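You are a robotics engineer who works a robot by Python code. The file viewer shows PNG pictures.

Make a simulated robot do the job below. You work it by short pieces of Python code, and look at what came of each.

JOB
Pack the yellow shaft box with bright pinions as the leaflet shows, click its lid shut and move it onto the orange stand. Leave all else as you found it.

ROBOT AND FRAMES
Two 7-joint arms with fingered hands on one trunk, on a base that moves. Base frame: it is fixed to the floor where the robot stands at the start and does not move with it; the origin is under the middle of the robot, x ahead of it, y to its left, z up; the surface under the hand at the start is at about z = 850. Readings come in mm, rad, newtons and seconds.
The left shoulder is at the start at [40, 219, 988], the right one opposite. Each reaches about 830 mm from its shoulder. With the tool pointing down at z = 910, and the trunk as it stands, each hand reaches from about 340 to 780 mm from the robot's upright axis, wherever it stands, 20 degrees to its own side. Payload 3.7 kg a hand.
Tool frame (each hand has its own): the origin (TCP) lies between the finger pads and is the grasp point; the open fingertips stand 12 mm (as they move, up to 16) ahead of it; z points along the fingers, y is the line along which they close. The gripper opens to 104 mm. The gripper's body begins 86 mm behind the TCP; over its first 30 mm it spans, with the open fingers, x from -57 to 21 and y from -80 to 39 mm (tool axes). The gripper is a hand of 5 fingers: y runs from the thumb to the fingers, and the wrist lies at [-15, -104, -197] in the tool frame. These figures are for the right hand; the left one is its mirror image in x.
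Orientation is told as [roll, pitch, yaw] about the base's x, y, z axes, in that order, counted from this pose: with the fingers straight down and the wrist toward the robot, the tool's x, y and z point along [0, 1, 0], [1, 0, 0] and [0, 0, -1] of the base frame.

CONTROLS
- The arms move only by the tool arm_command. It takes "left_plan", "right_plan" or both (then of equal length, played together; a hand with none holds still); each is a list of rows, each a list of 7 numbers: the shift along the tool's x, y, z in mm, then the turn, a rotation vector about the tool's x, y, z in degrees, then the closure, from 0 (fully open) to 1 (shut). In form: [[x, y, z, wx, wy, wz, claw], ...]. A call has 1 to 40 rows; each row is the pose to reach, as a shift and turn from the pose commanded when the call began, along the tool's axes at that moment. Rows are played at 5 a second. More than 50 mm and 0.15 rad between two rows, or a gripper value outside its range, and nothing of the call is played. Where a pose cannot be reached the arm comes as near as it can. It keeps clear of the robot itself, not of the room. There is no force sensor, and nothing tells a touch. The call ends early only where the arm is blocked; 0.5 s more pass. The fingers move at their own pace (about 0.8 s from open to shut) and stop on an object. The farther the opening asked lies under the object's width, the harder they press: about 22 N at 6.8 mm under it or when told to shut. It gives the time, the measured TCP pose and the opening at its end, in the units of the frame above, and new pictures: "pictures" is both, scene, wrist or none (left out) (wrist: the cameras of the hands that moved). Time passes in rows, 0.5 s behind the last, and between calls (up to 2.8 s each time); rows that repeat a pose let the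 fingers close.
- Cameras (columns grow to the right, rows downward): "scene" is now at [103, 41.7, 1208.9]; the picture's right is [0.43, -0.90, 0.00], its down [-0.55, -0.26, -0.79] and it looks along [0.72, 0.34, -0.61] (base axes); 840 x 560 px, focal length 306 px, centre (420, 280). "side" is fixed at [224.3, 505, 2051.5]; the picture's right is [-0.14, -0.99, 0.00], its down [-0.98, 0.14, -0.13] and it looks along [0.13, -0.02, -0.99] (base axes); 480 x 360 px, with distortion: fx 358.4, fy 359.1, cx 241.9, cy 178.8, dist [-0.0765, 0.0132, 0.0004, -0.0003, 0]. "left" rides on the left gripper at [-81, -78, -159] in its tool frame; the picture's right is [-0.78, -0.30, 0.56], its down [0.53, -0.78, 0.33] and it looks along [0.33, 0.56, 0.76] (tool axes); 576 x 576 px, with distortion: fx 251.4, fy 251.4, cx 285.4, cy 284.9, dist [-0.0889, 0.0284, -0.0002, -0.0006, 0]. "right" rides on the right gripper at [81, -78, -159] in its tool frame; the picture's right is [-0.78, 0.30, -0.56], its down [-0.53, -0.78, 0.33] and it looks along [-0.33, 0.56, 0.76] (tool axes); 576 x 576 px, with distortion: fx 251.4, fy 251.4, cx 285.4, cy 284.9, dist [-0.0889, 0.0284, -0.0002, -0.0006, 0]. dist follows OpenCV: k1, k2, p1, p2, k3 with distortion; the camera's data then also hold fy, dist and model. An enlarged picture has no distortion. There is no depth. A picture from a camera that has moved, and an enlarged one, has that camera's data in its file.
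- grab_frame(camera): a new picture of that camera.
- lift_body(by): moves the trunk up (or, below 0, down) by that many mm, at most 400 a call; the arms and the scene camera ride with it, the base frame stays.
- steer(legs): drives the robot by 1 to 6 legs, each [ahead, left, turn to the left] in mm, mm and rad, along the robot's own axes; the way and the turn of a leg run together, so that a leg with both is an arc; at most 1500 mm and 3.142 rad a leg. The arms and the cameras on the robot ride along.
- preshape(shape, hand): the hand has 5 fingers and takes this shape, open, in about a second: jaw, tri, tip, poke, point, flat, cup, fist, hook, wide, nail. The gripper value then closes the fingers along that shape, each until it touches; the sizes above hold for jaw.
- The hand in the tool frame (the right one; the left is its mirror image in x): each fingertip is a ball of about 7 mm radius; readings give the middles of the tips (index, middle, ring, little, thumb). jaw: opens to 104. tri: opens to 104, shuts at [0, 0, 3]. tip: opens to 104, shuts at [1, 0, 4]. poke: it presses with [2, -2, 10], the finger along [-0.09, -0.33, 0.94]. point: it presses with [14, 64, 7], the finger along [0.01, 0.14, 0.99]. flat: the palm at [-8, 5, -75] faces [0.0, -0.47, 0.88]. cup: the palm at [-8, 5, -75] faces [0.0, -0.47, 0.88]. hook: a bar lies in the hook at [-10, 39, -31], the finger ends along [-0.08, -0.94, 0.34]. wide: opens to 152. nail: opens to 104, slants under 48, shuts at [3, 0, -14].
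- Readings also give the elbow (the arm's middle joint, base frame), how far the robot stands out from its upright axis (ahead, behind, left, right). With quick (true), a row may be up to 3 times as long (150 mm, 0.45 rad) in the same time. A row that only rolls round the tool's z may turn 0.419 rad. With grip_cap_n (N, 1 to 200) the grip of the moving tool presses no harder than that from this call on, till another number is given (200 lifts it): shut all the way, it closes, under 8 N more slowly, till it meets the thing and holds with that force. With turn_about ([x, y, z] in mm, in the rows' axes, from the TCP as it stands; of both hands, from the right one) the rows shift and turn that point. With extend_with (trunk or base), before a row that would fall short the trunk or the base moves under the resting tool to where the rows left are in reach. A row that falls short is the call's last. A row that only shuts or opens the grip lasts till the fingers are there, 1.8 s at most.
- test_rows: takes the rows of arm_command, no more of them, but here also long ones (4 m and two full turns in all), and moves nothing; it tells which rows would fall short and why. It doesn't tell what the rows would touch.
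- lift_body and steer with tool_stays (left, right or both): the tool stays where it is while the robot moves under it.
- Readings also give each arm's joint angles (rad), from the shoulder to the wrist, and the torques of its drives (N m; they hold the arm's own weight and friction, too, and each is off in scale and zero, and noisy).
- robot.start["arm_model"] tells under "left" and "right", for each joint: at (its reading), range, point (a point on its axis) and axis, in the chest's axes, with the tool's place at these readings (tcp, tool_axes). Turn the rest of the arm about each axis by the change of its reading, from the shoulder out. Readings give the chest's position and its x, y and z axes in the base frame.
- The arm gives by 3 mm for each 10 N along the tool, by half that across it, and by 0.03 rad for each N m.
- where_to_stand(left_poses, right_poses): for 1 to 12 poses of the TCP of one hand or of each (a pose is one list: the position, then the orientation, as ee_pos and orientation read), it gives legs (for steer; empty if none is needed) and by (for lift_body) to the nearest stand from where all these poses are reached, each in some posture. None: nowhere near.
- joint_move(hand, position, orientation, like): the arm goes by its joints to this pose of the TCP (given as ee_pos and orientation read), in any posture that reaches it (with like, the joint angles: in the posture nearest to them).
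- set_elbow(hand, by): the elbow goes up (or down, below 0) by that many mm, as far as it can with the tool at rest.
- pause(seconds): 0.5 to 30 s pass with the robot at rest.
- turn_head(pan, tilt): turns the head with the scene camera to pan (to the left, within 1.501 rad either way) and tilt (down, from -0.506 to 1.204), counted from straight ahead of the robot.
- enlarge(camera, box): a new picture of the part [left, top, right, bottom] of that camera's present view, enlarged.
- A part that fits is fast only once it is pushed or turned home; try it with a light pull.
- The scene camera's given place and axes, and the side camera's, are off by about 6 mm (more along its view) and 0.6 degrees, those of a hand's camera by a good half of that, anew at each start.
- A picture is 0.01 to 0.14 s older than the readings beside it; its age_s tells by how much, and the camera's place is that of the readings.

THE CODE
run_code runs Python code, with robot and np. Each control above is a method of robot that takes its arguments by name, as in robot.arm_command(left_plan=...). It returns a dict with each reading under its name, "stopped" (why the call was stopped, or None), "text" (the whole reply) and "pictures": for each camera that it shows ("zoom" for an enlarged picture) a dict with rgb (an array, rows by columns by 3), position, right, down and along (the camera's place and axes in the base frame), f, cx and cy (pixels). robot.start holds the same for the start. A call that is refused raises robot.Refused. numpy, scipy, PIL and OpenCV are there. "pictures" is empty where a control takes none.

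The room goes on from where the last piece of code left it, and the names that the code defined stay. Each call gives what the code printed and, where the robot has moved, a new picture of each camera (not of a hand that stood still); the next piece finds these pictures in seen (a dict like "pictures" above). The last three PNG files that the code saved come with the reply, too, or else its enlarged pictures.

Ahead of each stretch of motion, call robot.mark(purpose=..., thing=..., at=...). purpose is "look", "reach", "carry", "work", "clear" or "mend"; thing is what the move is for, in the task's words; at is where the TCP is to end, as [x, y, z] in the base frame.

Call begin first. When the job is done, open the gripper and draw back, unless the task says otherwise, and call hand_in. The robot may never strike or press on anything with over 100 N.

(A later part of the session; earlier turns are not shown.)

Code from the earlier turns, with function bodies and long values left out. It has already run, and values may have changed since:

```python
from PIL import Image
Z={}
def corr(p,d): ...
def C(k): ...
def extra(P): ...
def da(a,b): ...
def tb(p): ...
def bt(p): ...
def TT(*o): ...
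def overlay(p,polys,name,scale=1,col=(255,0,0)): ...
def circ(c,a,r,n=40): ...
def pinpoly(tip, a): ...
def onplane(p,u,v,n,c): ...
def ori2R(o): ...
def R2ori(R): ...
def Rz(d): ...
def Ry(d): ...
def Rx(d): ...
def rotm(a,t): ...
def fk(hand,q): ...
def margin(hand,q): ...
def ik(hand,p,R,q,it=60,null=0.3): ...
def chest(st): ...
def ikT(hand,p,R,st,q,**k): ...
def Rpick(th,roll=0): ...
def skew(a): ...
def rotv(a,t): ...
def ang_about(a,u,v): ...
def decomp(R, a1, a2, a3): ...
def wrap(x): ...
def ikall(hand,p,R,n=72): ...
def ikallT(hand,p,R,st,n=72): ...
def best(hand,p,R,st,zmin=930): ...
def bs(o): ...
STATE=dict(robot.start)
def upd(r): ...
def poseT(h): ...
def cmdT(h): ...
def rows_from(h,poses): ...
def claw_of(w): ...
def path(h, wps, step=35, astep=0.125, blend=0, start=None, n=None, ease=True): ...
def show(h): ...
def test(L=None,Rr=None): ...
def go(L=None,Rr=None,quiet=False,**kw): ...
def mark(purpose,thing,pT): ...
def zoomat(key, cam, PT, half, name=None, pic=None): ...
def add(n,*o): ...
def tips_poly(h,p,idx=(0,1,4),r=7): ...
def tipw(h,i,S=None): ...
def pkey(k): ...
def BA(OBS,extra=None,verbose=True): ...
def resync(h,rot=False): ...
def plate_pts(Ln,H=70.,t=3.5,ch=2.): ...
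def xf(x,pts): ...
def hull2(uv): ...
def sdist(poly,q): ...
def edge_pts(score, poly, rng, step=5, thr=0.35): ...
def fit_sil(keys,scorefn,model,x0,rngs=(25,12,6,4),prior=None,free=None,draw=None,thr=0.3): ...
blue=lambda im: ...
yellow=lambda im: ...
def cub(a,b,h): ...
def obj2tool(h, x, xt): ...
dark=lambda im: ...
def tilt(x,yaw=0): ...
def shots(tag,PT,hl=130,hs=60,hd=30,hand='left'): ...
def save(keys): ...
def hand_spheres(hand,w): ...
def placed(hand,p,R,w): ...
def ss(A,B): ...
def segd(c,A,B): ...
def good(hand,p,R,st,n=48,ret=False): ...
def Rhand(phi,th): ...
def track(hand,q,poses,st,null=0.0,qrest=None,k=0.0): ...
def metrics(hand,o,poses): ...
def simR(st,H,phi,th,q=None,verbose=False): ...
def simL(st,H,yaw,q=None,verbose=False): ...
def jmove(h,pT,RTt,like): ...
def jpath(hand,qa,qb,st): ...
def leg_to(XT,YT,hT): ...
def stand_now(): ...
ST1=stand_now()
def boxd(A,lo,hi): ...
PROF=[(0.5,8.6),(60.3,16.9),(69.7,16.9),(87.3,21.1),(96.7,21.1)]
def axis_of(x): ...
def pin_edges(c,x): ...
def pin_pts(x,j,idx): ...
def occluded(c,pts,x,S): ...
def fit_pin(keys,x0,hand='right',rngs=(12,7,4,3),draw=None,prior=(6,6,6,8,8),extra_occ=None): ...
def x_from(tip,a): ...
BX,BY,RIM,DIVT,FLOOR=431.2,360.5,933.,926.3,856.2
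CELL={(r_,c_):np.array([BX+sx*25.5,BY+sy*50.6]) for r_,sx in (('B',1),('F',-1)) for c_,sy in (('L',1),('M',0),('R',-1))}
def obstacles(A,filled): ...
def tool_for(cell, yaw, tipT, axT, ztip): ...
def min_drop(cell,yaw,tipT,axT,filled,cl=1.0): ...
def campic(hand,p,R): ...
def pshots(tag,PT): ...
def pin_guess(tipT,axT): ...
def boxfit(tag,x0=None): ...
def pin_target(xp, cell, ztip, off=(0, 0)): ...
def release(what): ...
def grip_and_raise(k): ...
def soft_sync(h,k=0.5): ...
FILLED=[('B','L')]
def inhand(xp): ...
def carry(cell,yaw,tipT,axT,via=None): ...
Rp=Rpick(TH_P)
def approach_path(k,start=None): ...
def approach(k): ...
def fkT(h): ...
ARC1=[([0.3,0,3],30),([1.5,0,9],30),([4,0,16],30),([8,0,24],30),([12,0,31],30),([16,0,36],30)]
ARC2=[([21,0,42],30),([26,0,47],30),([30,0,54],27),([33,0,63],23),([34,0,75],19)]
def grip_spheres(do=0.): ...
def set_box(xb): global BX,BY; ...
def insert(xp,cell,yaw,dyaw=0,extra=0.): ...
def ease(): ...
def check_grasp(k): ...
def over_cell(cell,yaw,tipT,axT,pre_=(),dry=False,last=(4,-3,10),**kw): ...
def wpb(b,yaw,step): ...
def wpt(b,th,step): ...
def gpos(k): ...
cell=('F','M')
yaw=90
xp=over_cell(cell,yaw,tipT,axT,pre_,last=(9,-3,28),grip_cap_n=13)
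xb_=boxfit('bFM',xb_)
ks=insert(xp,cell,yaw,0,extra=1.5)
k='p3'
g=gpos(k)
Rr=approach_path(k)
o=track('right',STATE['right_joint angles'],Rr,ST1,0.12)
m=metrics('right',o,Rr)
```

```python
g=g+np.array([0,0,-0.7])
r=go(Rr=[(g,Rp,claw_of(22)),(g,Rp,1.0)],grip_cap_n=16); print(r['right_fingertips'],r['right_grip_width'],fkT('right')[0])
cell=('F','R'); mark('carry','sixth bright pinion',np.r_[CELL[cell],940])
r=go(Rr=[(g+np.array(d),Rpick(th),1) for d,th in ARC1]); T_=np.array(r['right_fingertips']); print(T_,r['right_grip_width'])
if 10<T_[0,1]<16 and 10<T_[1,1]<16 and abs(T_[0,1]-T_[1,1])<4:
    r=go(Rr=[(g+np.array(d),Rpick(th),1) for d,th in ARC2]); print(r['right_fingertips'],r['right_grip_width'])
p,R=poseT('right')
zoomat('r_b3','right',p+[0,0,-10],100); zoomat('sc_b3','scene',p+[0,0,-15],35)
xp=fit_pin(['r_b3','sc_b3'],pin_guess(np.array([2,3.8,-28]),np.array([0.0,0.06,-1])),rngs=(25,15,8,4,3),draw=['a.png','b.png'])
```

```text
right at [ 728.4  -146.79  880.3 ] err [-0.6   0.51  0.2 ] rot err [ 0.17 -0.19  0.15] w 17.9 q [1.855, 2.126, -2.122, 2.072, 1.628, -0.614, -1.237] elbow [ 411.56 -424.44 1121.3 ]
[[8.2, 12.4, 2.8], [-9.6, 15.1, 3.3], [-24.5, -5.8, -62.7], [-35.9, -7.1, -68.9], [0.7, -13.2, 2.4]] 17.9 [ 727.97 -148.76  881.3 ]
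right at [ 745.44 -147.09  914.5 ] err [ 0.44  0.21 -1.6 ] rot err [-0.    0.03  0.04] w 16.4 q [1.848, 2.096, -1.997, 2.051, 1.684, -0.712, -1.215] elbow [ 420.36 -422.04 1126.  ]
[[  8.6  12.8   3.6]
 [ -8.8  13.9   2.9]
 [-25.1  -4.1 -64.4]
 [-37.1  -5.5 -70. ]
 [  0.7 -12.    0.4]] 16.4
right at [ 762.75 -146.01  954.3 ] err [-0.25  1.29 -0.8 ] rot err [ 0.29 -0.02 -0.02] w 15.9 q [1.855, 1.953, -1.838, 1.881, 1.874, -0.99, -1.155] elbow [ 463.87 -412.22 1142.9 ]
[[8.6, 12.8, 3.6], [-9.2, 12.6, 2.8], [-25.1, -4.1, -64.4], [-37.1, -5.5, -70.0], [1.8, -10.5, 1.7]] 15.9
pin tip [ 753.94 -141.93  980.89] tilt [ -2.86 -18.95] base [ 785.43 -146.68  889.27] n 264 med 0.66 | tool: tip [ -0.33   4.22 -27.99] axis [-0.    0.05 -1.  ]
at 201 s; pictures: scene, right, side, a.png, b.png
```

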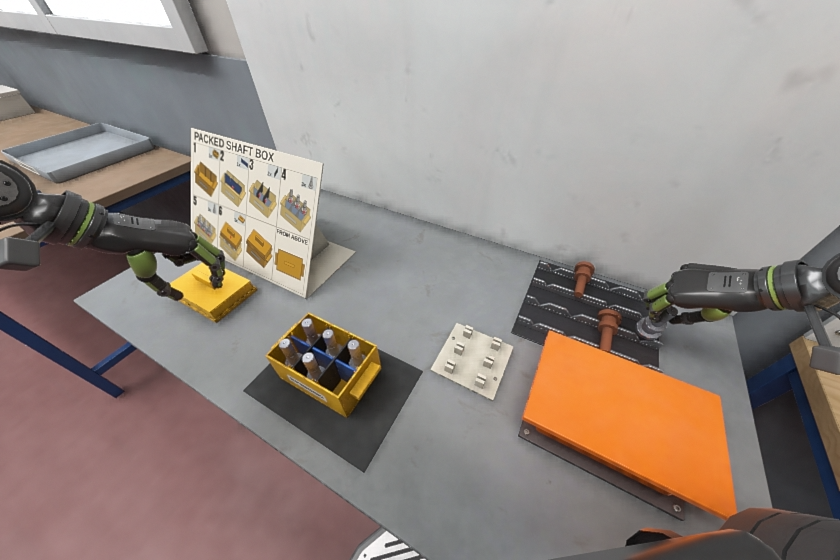

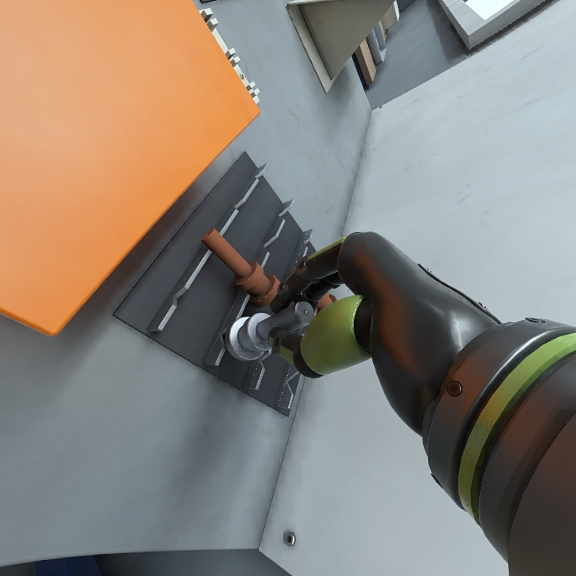

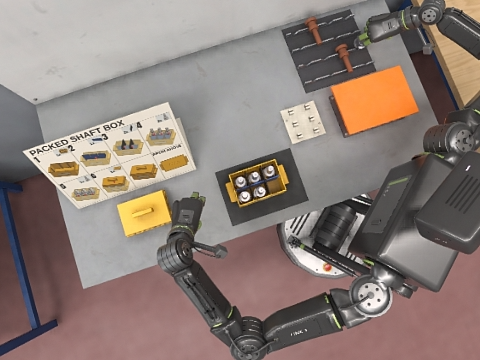

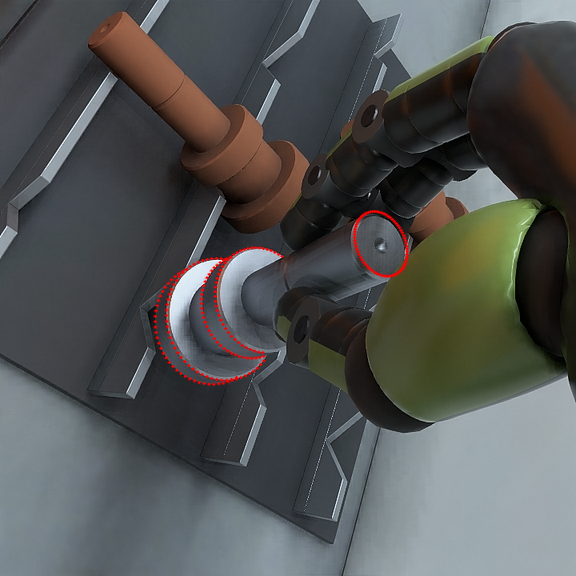

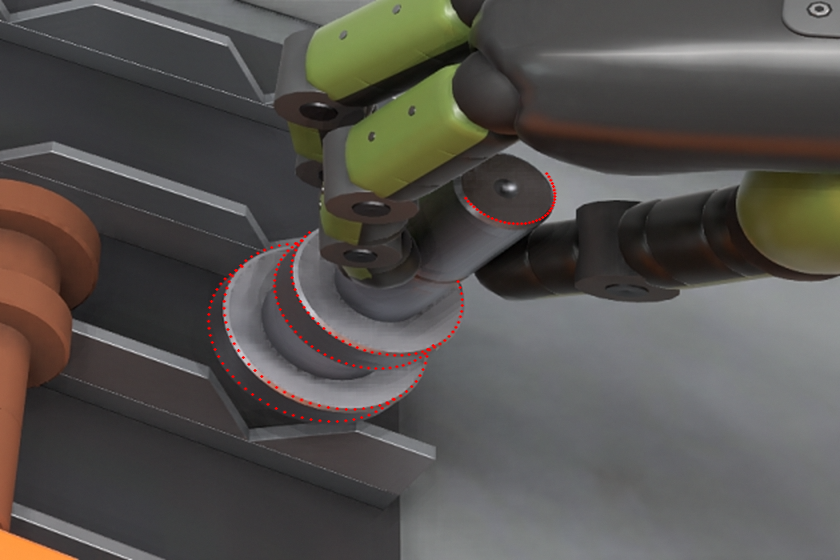

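```python
tipT,axT=inhand(xp); t2=np.array([0,4.3,-23])
for yaw in range(45,166,15):
    p_,R_=tool_for(cell,yaw,t2,axT,FLOOR+97+10)
    print(yaw,min_drop(cell,yaw,t2,axT,FILLED),round(good('right',p_,R_,ST1),2))
yaw=90; tipT=np.array([-0.2,4.2,-25.])
pre_=[wpt((778,-137,917),10,15),wpt((755,-65,924),3,26),wpb((712,62,928),90,36),wpb((590,190,935),90,38),wpb((455,252,950),90,34)]
Rr=over_cell(cell,yaw,tipT,axT,pre_,dry=True,last=(5,-16,12))
print([round(boxd(np.array([[*(a+Ra@(tipT-axT*87)),24.]]),[480,-221,850],[649.5,28.5,939.5])) for a,Ra,_ in Rr])
```

```text
45 4.0 0.25
60 6.0 0.36
75 9.0 0.34
90 11.0 0.36
105 11.0 0.42
120 7.0 0.51
135 6.0 0.63
150 8.0 0.57
165 6.0 0.32
[ 785. -147.  891.] [ 782. -142.  902.] [ 778. -135.  914.] [ 771. -115.  919.] [763. -89. 922.] [754. -62. 924.] [742. -28. 925.] [731.   7. 926.] [718.  43. 927.] [700.  74. 929.] [674. 102. 930.] [648. 129. 932.] [622. 157. 933.] [595. 183. 935.] [566. 201. 938.] [535. 215. 941.] [504. 229. 945.] [473. 244. 948.] [449. 259. 950.] [430. 275. 951.] [415. 290. 951.] [408. 300. 947.] [406. 307. 942.] [405. 309. 940.] 24 [  0.21   8.64 237.89   0.     0.86   0.17]
[109, 106, 102, 96, 88, 80, 69, 57, 46, 44, 53, 77, 104, 131, 149, 163, 178, 192, 209, 228, 246, 258, 264, 267]
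at 201 s; pictures: none, as the robot has not moved
```

```python
yaw=125
pre_=[wpt((778,-137,917),10,15),wpt((755,-65,924),3,26),wpb((712,62,928),92,36),wpb((590,190,935),104,38),wpb((455,252,950),118,34)]
Rr=over_cell(cell,yaw,tipT,axT,pre_,dry=True,last=(5,-16,12))
o=track('right',STATE['right_joint angles'],Rr,ST1,0.12); m=metrics('right',o,Rr)
assert m[1]>-3
xp=over_cell(cell,yaw,tipT,axT,pre_,last=(5,-16,12),grip_cap_n=13)
xb_=boxfit('bFR',xb_); print(xb_)
```

```text
[ 785. -147.  891.] [ 782. -143.  902.] [ 778. -135.  914.] [ 771. -115.  919.] [763. -90. 921.] [754. -62. 924.] [743. -29. 925.] [731.   7. 926.] [719.  42. 927.] [700.  74. 929.] [674. 102. 930.] [648. 129. 932.] [622. 157. 933.] [595. 183. 935.] [566. 201. 938.] [535. 215. 941.] [504. 230. 945.] [473. 244. 948.] [448. 259. 950.] [430. 275. 951.] [415. 290. 951.] [408. 300. 947.] [406. 307. 942.] [405. 309. 940.] 24 [  0.37   8.65 237.86   0.     0.82   0.09]
24 [  0.37   8.65 237.86   0.     0.82   0.09]
right at [ 406.37  308.31 1012.5 ] err [-0.61  1.28  0.69] rot err [-0.12 -0.09 -0.3 ] w 13.6 q [1.84, 0.443, -1.773, 1.983, 1.731, -0.702, 0.04] elbow [ 635.94  -25.72 1252.6 ]
[[8.3, 13.4, 4.1], [-9.2, 12.6, 2.8], [-25.1, -4.1, -64.4], [-37.1, -5.5, -70.0], [0.4, -12.4, 1.9]]
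pin tip [ 405.16  309.05 1038.52] tilt [ 2.9 -1.2] base [407.19 313.96 941.67] n 426 med 0.73 | tool: tip [  0.56   2.62 -25.92] axis [ 0.05  0.02 -1.  ]
fit [431.28 360.02 932.91   0.     0.    -0.12 104.13 155.52  80.05] n [56, 219, 200] med [0.9, 0.81, 0.72]
[431.28 360.02 932.91   0.     0.    -0.12 104.13 155.52  80.05]
at 207 s; pictures: scene, right, side, a.png, b.png, c.png
```

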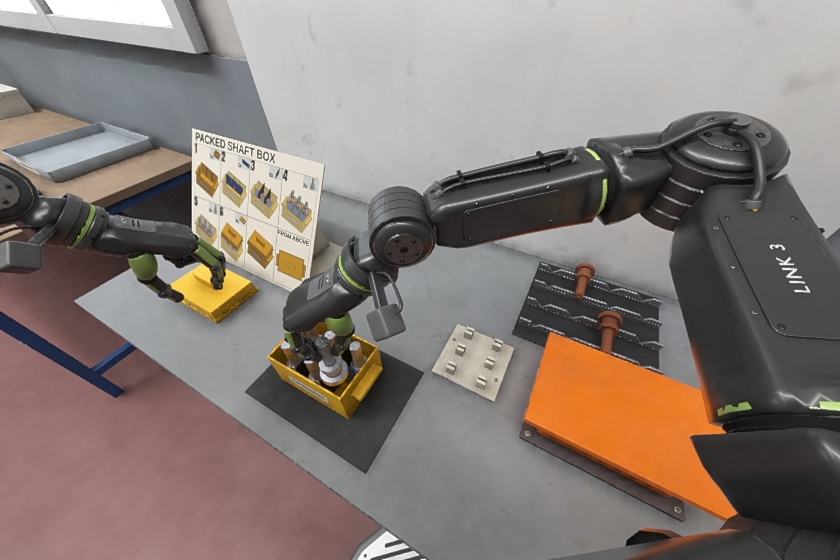

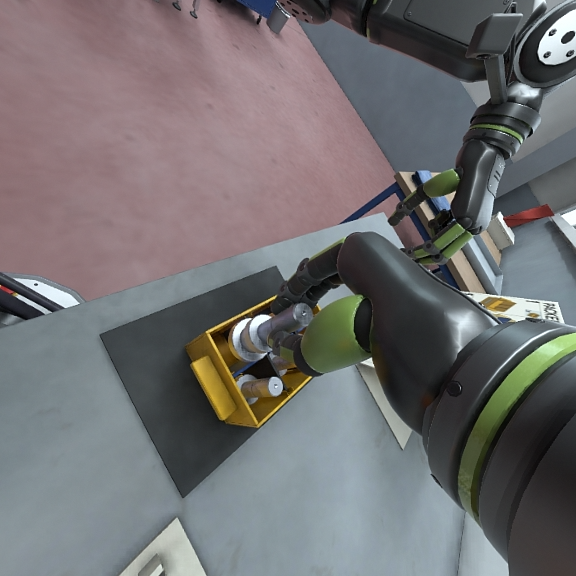

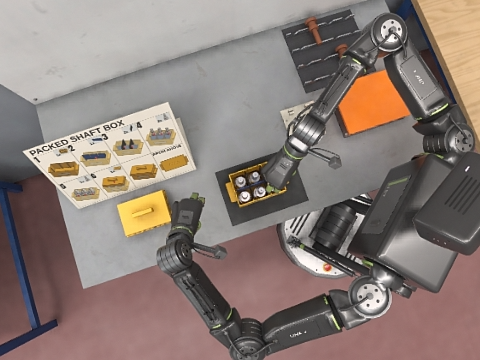

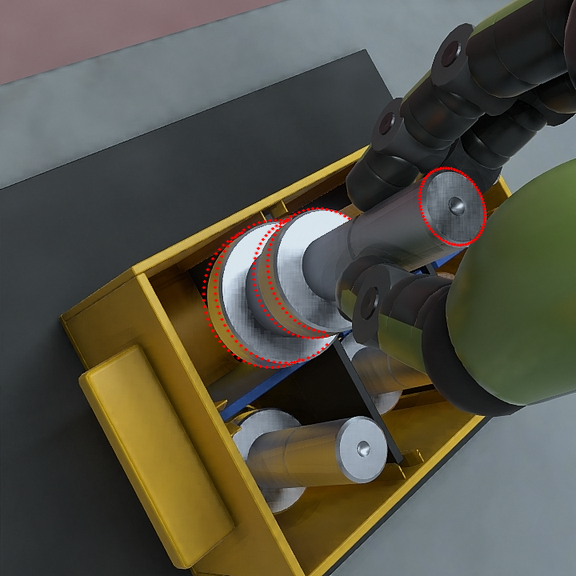

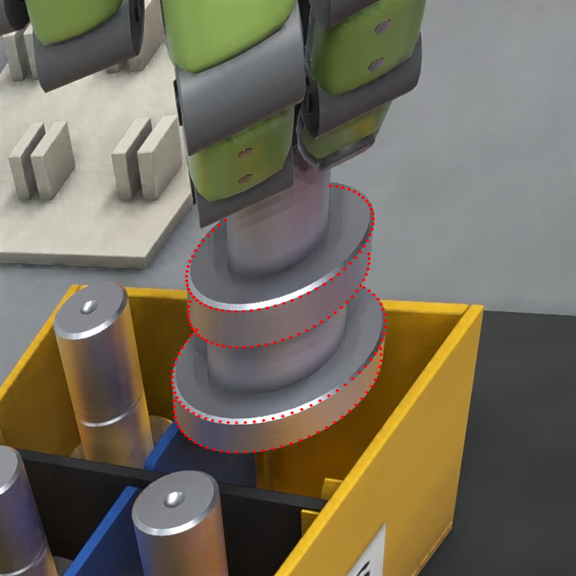

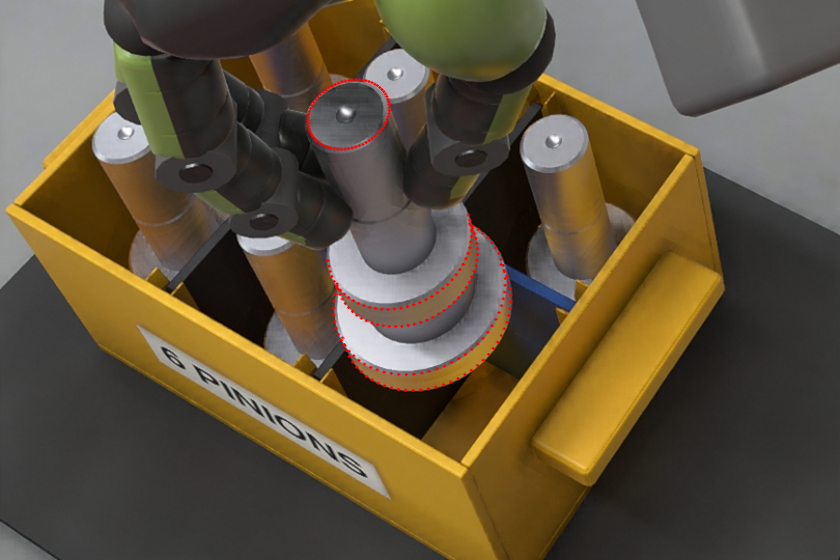

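```python
for ks in (['r_cFR','l_cFR'],['l_cFR','sc_cFR'],['r_cFR','sc_cFR']):
    fit_pin(ks,x_from(xp[:3],np.array([0,0,1.])),rngs=(14,8,5,3))
for key,nm,bx in (('r_cFR','a.png',(170,150,420,400)),('l_cFR','b.png',(140,160,440,460)),('sc_cFR','c.png',(290,160,540,410))):
    Image.fromarray(Z[key]['rgb']).crop(bx).resize((800,800),Image.LANCZOS).save(nm)
print(poseT('right')[0],fkT('right')[0],cmdT('right')[0])
```

```text
pin tip [ 405.66  309.42 1037.41] tilt [ 0.91 -1.47] base [408.15 310.97 940.45] n 219 med 0.59 | tool: tip [ -0.07   2.58 -24.81] axis [ 0.03  0.05 -1.  ]
pin tip [ 404.87  308.99 1037.47] tilt [0.26 0.15] base [404.62 309.43 940.48] n 139 med 0.73 | tool: tip [  0.82   2.68 -24.87] axis [-0.    0.05 -1.  ]
pin tip [ 405.61  309.85 1036.88] tilt [-0.21  0.62] base [404.56 309.49 939.88] n 186 med 0.64 | tool: tip [ -0.28   2.93 -24.26] axis [-0.01  0.05 -1.  ]
[ 406.37  308.31 1012.5 ] [ 408.55  307.59 1013.67] [ 406.98  307.03 1011.81]
at 207 s; pictures: a.png, b.png, c.png
```

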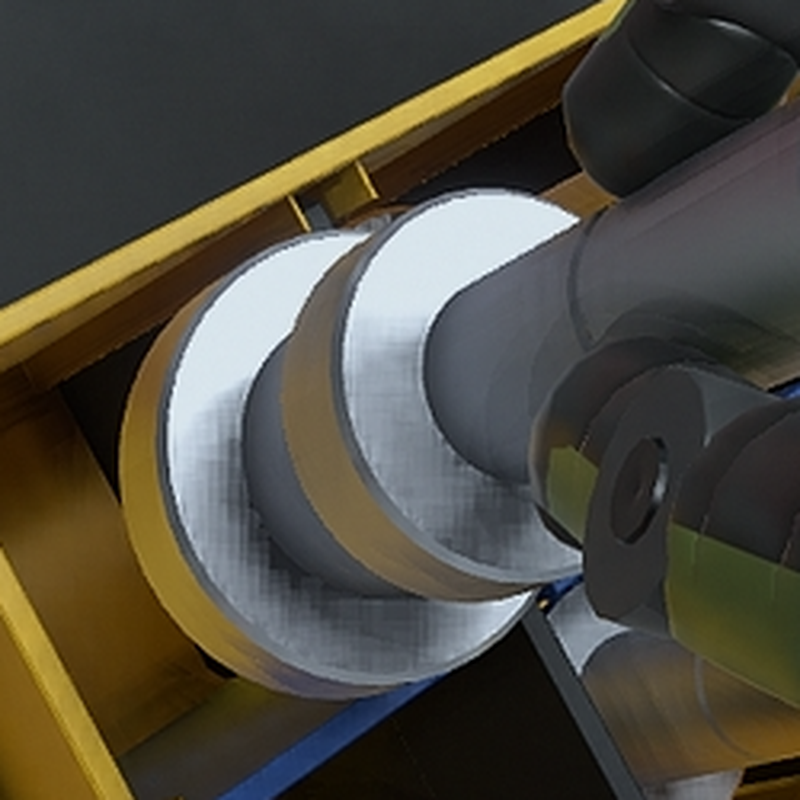

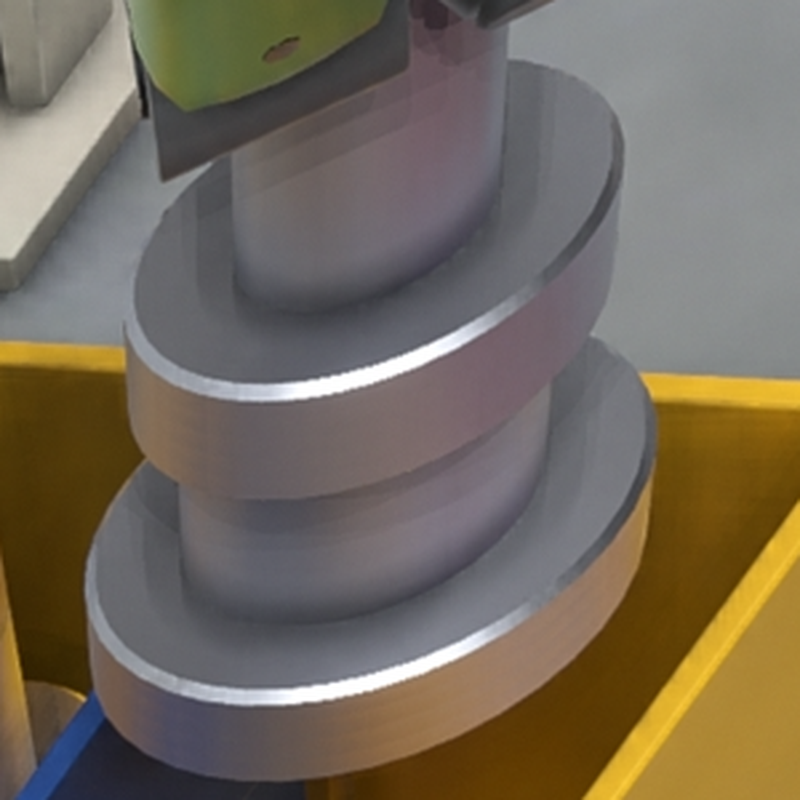

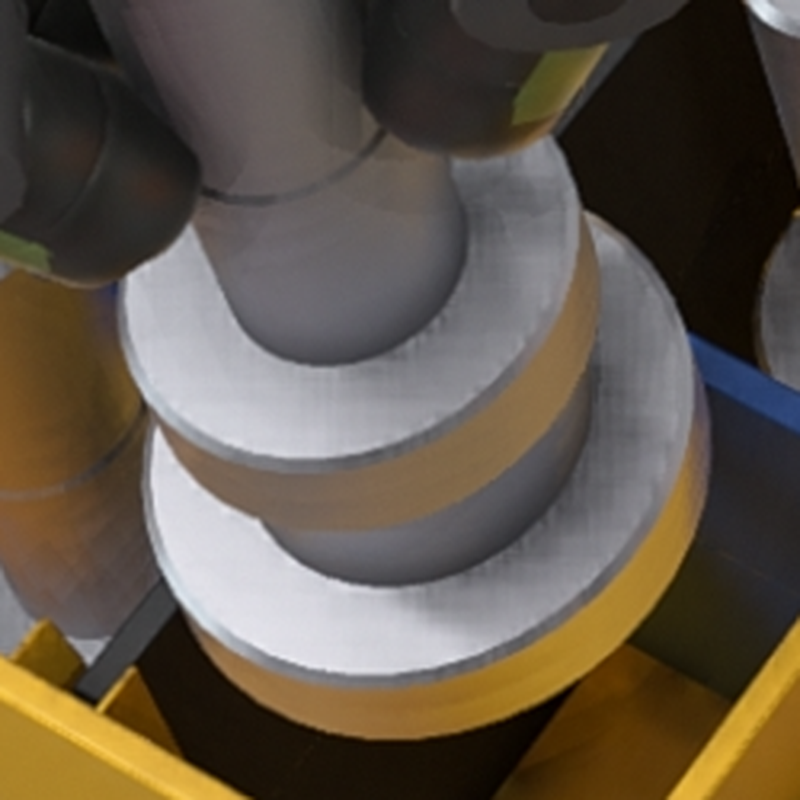

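```python
xp=np.array([405.3,309.5,1037.3,0.3,0.0])
set_box(xb_); print(CELL[cell])
ks=insert(xp,cell,yaw,0,extra=0.)
xq=fit_pin(ks,pin_guess(np.array([0,3,-24.5]),np.array([0,0.05,-1])),rngs=(12,6,3),draw=['a.png','b.png','c.png'],extra_occ=lambda c,pts:pts[:,2]<936)
```

```text
[405.67 309.48]
slide 8.0 [  0.57   3.92 -24.47]
right at [402.28 303.39 962.1 ] err [-5.08 -3.49 25.58] rot err [2.58 0.49 0.67] w 18.2 q [1.738, 0.442, -1.855, 1.995, 1.566, -0.581, 0.066] elbow [ 640.64  -21.93 1219.9 ]
[[6.9, 3.1, -0.7], [-8.3, 5.0, -4.0], [-25.1, -4.1, -64.4], [-37.1, -5.5, -70.0], [1.8, -23.0, 4.3]] [2.59, -0.75, -5.8, -5.78, -2.26, -2.61, -0.55] fk [402.1  302.39 961.35]
pin tip [400.15 301.24 989.17] tilt [-1.71 -3.86] base [406.68 298.35 892.43] n 20 med 0.52 | tool: tip [  2.53   1.95 -27.05] axis [ 0.02  0.15 -0.99]
at 210 s; pictures: scene, right, left, side, a.png, b.png, c.png
```

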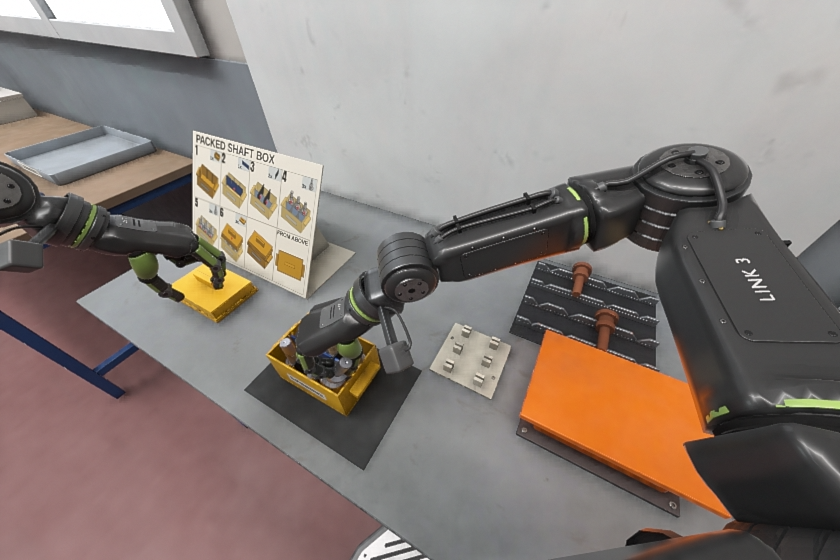

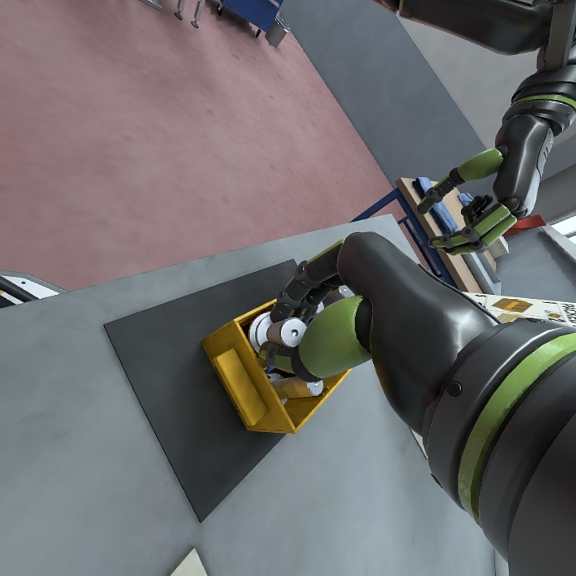

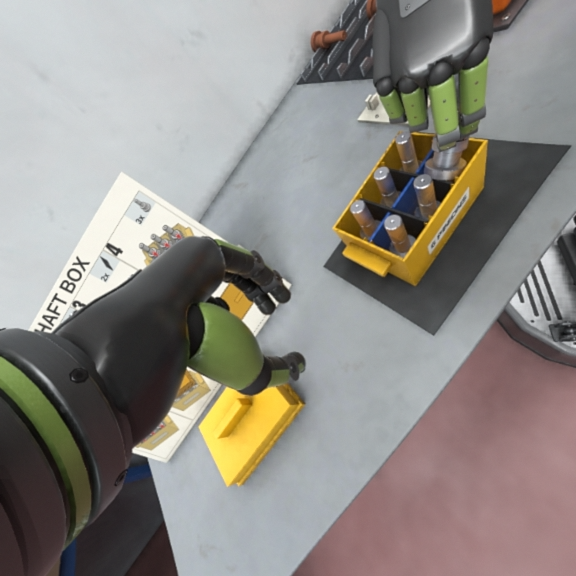

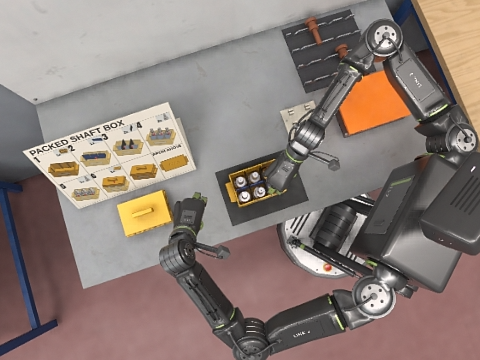

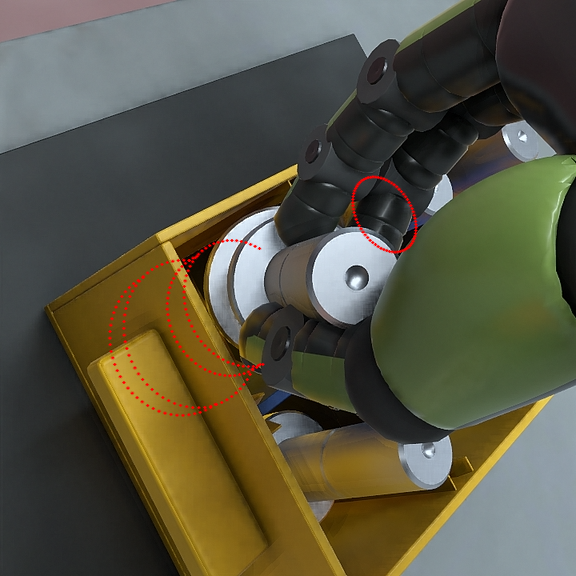

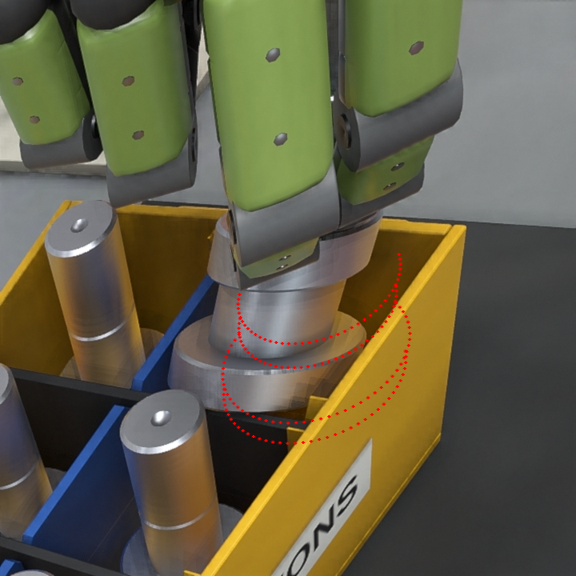

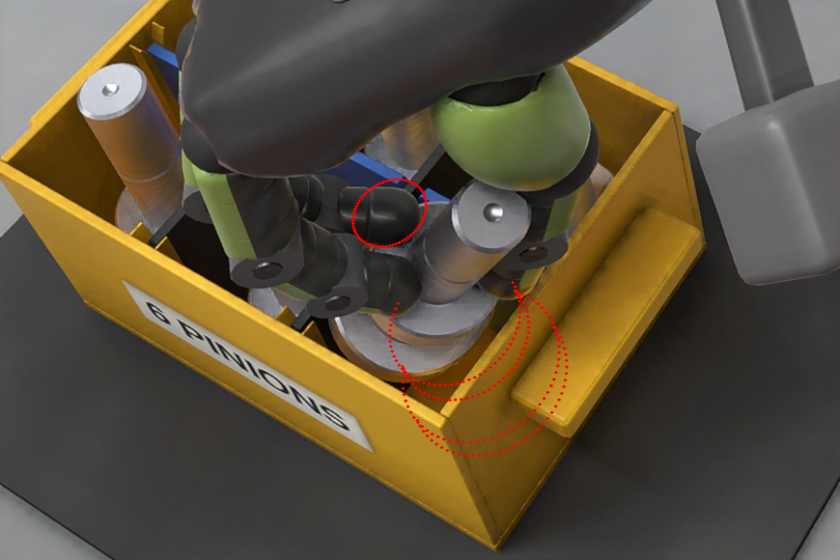

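```python
tip=TT(('r_dFR',357,277),('sc_dFR',493,212)); print(tip)
tip=np.array(tip if not isinstance(tip,tuple) else tip[0])
best=None
for ax in ([-0.1,-0.25,1],[0,-0.3,1],[-0.15,-0.15,1]):
    xq=fit_pin(['r_dFR','l_dFR','sc_dFR'],x_from(tip,np.array(ax,float)),rngs=(25,15,8,4,3),draw=['a.png','b.png','c.png'],prior=(1.5,1.5,1.5,10,10))
xb2=boxfit('bFR2',xb_)
```

```text
(array([ 405.8 ,  271.42, 1004.5 ]), array([0.03, 0.03]))
pin tip [ 406.43  272.98 1002.87] tilt [12.62 -4.54] base [414.04 294.14 908.52] n 102 med 0.55 | tool: tip [ 13.66 -23.3  -43.31] axis [ 0.17 -0.04 -0.98]
pin tip [ 405.47  269.1  1008.32] tilt [20.39 -0.8 ] base [406.8 302.9 917.4] n 147 med 0.86 | tool: tip [ 16.61 -25.38 -49.01] axis [ 0.2  -0.19 -0.96]
pin tip [ 405.04  268.84 1009.14] tilt [ 6.57 -8.97] base [420.13 279.89 913.96] n 105 med 0.83 | tool: tip [ 17.09 -25.27 -49.84] axis [ 0.18  0.09 -0.98]
fit [432.11 361.01 932.91   0.     0.    -0.04 104.13 155.52  80.05] n [43, 207, 114] med [0.99, 0.28, 0.49]
at 210 s; pictures: a.png, b.png, c.png
```

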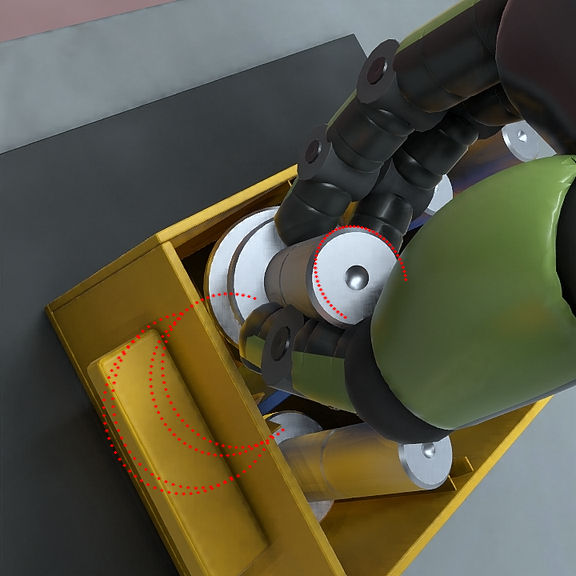

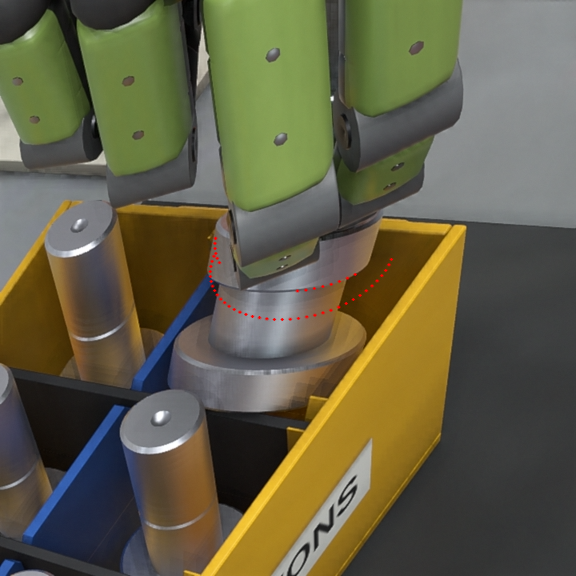

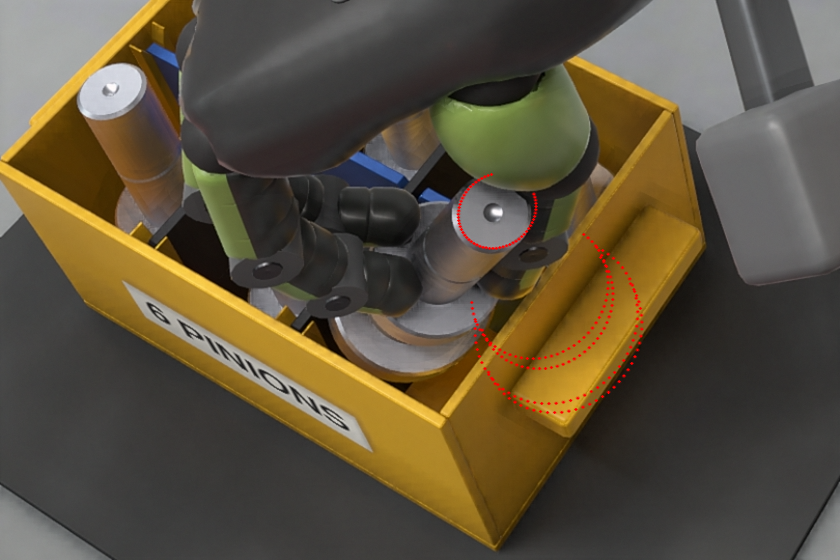

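```python
for b in ([407,313,917],[409,316,918]):
    xq=fit_pin(['r_dFR','l_dFR','sc_dFR'],x_from(tip,tip-np.array(b,float)),rngs=(15,8,4,3),draw=['a.png','b.png','c.png'],prior=(1.,1.,1.,6,6))
print(PROF)
print(STATE['right_fingertips']); p,R=poseT('right'); print([ (p+R@np.array(t)).round(1) for t in STATE['right_fingertips']])
print(STATE['right_joint torques'], cmdT('right'))
print(STATE['text'])
```

```text
pin tip [ 406.79  272.1  1003.55] tilt [27.19 -0.12] base [406.98 316.42 917.27] n 208 med 0.88 | tool: tip [ 13.87 -24.15 -44.07] axis [ 0.25 -0.29 -0.92]
pin tip [ 406.82  271.94 1003.75] tilt [29.54 -0.24] base [407.21 319.76 919.36] n 257 med 0.74 | tool: tip [ 13.93 -24.28 -44.29] axis [ 0.28 -0.32 -0.91]
[(0.5, 8.6), (60.3, 16.9), (69.7, 16.9), (87.3, 21.1), (96.7, 21.1)]
[[6.9, 3.1, -0.7], [-8.3, 5.0, -4.0], [-25.1, -4.1, -64.4], [-37.1, -5.5, -70.0], [1.8, -23.0, 4.3]]
[array([394.9, 301.8, 963. ]), array([406.3, 311.9, 966.7]), array([ 427.6,  309.3, 1026.3]), array([ 438.4,  314.7, 1031.9]), array([414. , 284.1, 955.7])]
[2.59, -0.75, -5.8, -5.78, -2.26, -2.61, -0.55] (array([407.35, 306.88, 936.52]), array([[-0.82, -0.57, -0.03],
       [-0.57,  0.82,  0.04],
       [ 0.  ,  0.05, -1.  ]]))
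time_s: 209.9
left_ee_pos: [278.9, 616.6, 1032.2]
left_orientation: [0.004, 0.0, -0.254]
left_grip_width: 39.0
left_shape: tri
left_fingertips: [[-9.3, 27.0, 3.2], [8.0, 26.8, 3.8], [25.1, -7.3, -55.0], [35.2, -9.5, -61.5], [0.0, -28.4, 2.7]]
left_joint angles: [1.225, 0.951, -0.88, 1.51, 1.731, -1.443, -0.646]
left_joint torques: [14.13, 2.52, 6.32, 1.15, 0.39, 0.61, 0.0]
left_elbow: [-57.2, 525.9, 1123.5]
right_ee_pos: [338.3, 373.4, 962.1]
right_orientation: [-0.017, -0.091, 2.383]
right_grip_width: 18.2
right_shape: tri
right_fingertips: [[6.9, 3.1, -0.7], [-8.3, 5.0, -4.0], [-25.1, -4.1, -64.4], [-37.1, -5.5, -70.0], [1.8, -23.0, 4.3]]
right_joint angles: [1.738, 0.442, -1.855, 1.995, 1.566, -0.581, 0.066]
right_joint torques: [2.59, -0.75, -5.8, -5.78, -2.26, -2.61, -0.55]
right_elbow: [633.4, 98.5, 1219.9]
right joints allow a turn about the tool's z of: [0.0, -3.142]
trunk travel left (down, up): [-413.0, 58.0]
robot x, y, heading: [164.7, 53.4, 0.887]
stands out: [577.0, 338.0, 540.0, 406.0]
chest position: [161.9, 49.0, 1175.1]
chest axes: [[0.6289, 0.7774, 0.0039], [-0.7775, 0.6289, 0.0021], [-0.0008, -0.0044, 1.0]]
head pan, tilt: [-0.201, 0.801]
at 210 s; pictures: a.png, b.png, c.png
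```

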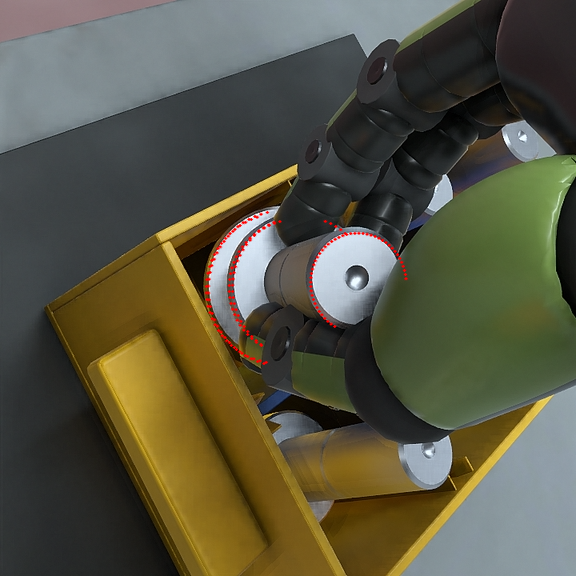

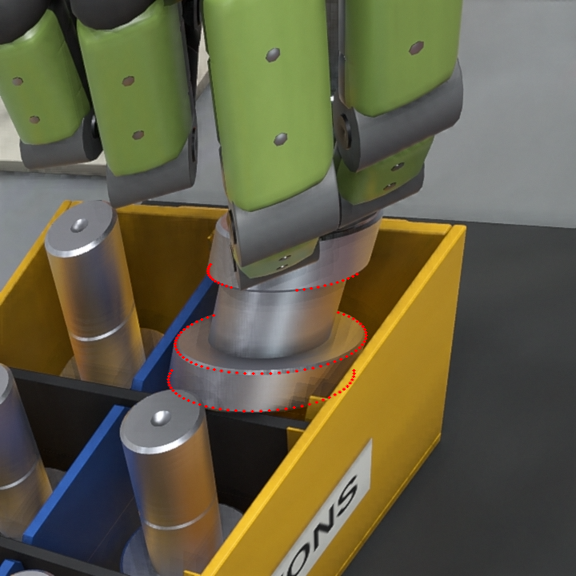

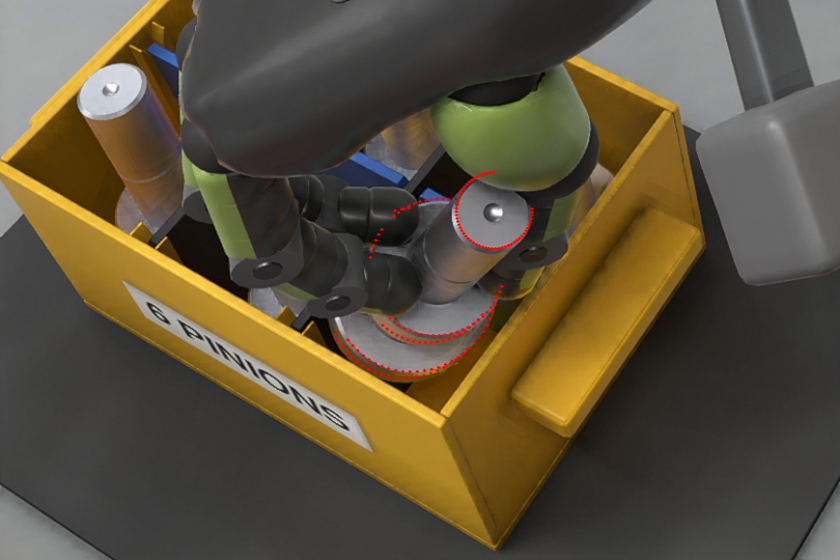

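```python
p,R=cmdT('right'); mark('mend','sixth bright pinion',np.array([405,308.5,973]))
Rr=[(np.array(a,float),R,1) for a in ((406.5,306,946),(405.5,305.5,955),(404.5,305.5,961),(404.5,306.5,966),(405,307.5,970),(405,308.5,973))]
r=go(Rr=Rr); print(r['right_fingertips'],r['right_joint torques'],fkT('right')[0])
ks=pshots('m1',np.r_[CELL[cell],955])
for key,nm in zip(ks,'abc'): Image.fromarray(Z[key]['rgb']).save(nm+'.png')
```

```text
right at [405.06 310.5  974.7 ] err [0.06 2.   1.7 ] rot err [ 0.05 -0.11  0.28] w 13.7 q [1.787, 0.426, -1.834, 1.983, 1.646, -0.639, 0.058] elbow [ 638.31  -18.13 1232.4 ]
[[9.2, 9.9, 4.0], [-8.8, 9.9, 1.0], [-25.1, -4.1, -64.4], [-37.1, -5.5, -70.0], [0.8, -14.4, 3.4]] [14.04, 0.43, 7.51, -0.72, 0.03, 1.02, 0.01] [406.08 306.34 976.21]
at 212 s; pictures: scene, right, left, side, a.png, b.png, c.png
```

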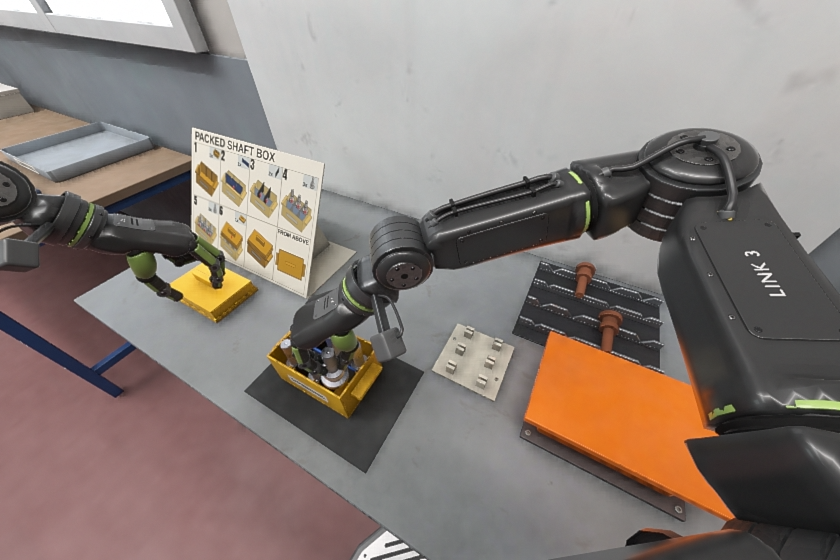

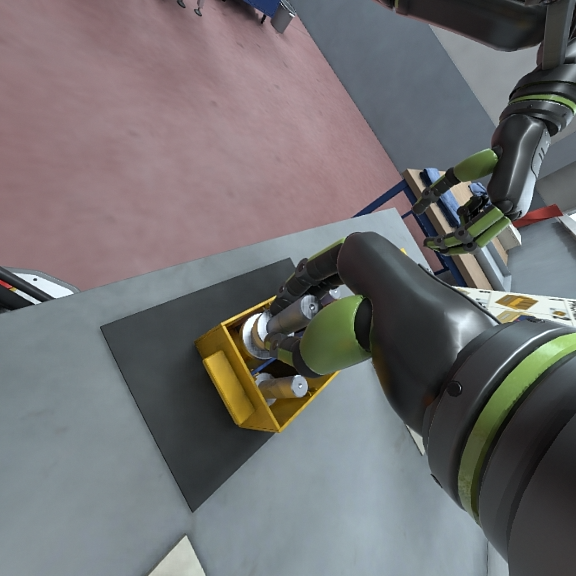

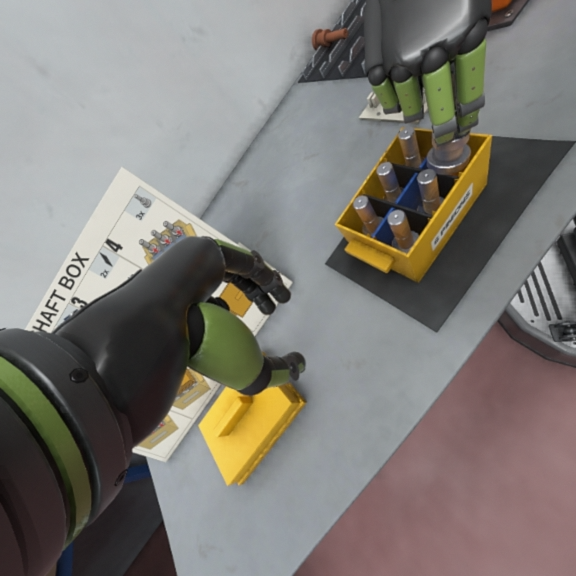

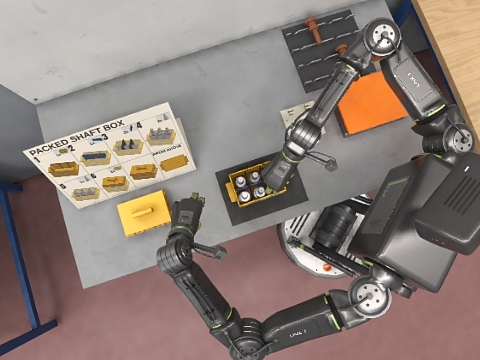

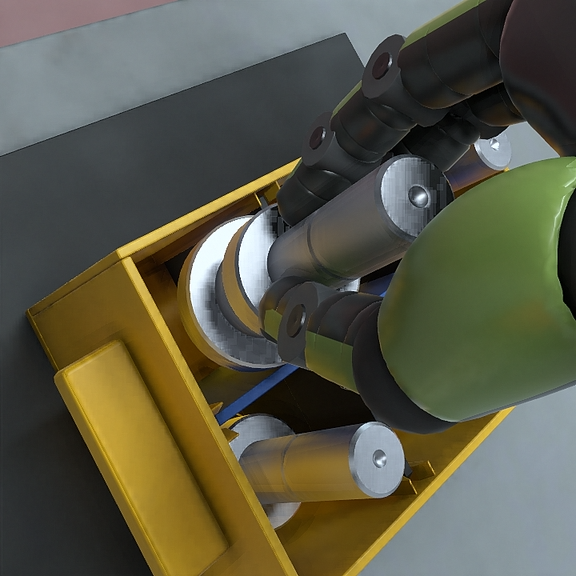

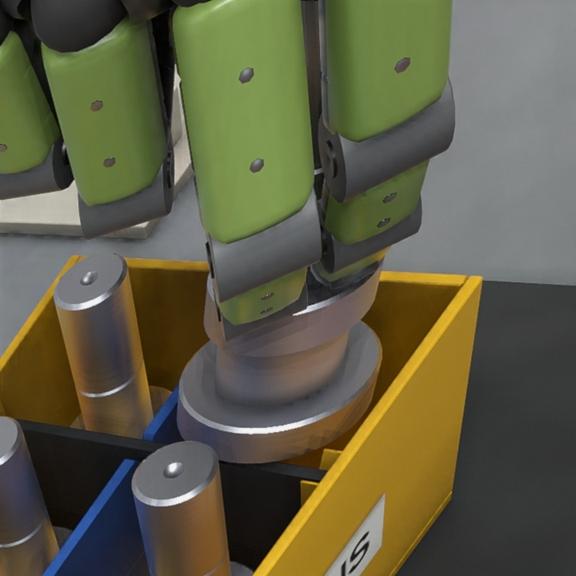

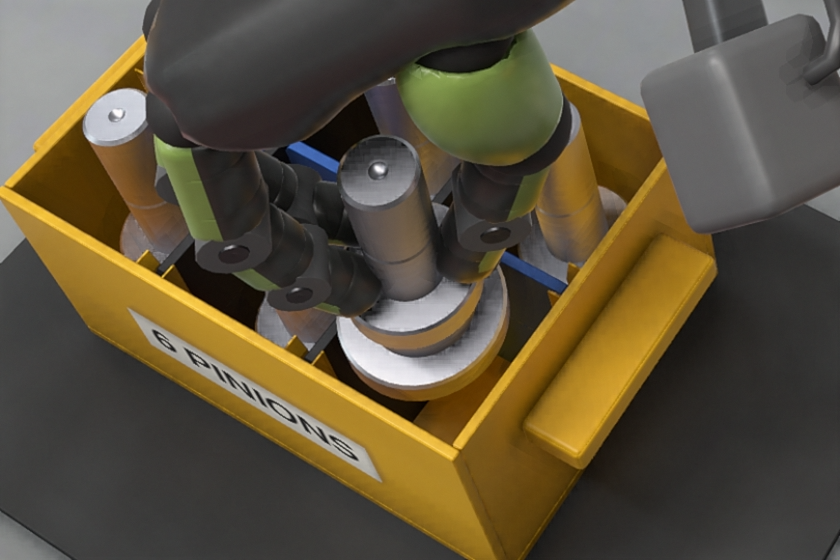

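```python
tip,e=TT(('r_m1',419,196),('sc_m1',378,171)); print(tip,e)
for b in ([406,311,926],[406,315,926],[406,308,926]):
    xq=fit_pin(['r_m1','l_m1','sc_m1'],x_from(tip,tip-np.array(b,float)),rngs=(12,8,4,3),draw=['a.png','b.png','c.png'],prior=(1.,1.,1.,6,6))
xb2=boxfit('bFR3',xb_)
```

```text
[ 399.42  297.76 1022.6 ] [0.83 0.83]
pin tip [ 400.53  299.45 1020.47] tilt [ 8.   -3.11] base [405.77 312.93 924.56] n 219 med 0.81 | tool: tip [ 10.08  -4.16 -46.03] axis [ 0.12 -0.03 -0.99]
pin tip [ 400.15  299.48 1021.43] tilt [ 9.88 -3.64] base [406.27 316.11 926.07] n 289 med 0.68 | tool: tip [ 10.37  -3.87 -46.98] axis [ 0.15 -0.06 -0.99]
pin tip [ 399.27  296.57 1024.65] tilt [ 7.51 -4.58] base [406.99 309.23 928.8 ] n 170 med 0.81 | tool: tip [ 12.77  -5.58 -50.29] axis [ 0.14 -0.01 -0.99]
fit [430.66 360.33 932.91   0.     0.    -0.29 104.13 155.52  80.05] n [9, 244, 134] med [0.7, 0.35, 0.48]
at 212 s; pictures: a.png, b.png, c.png
```

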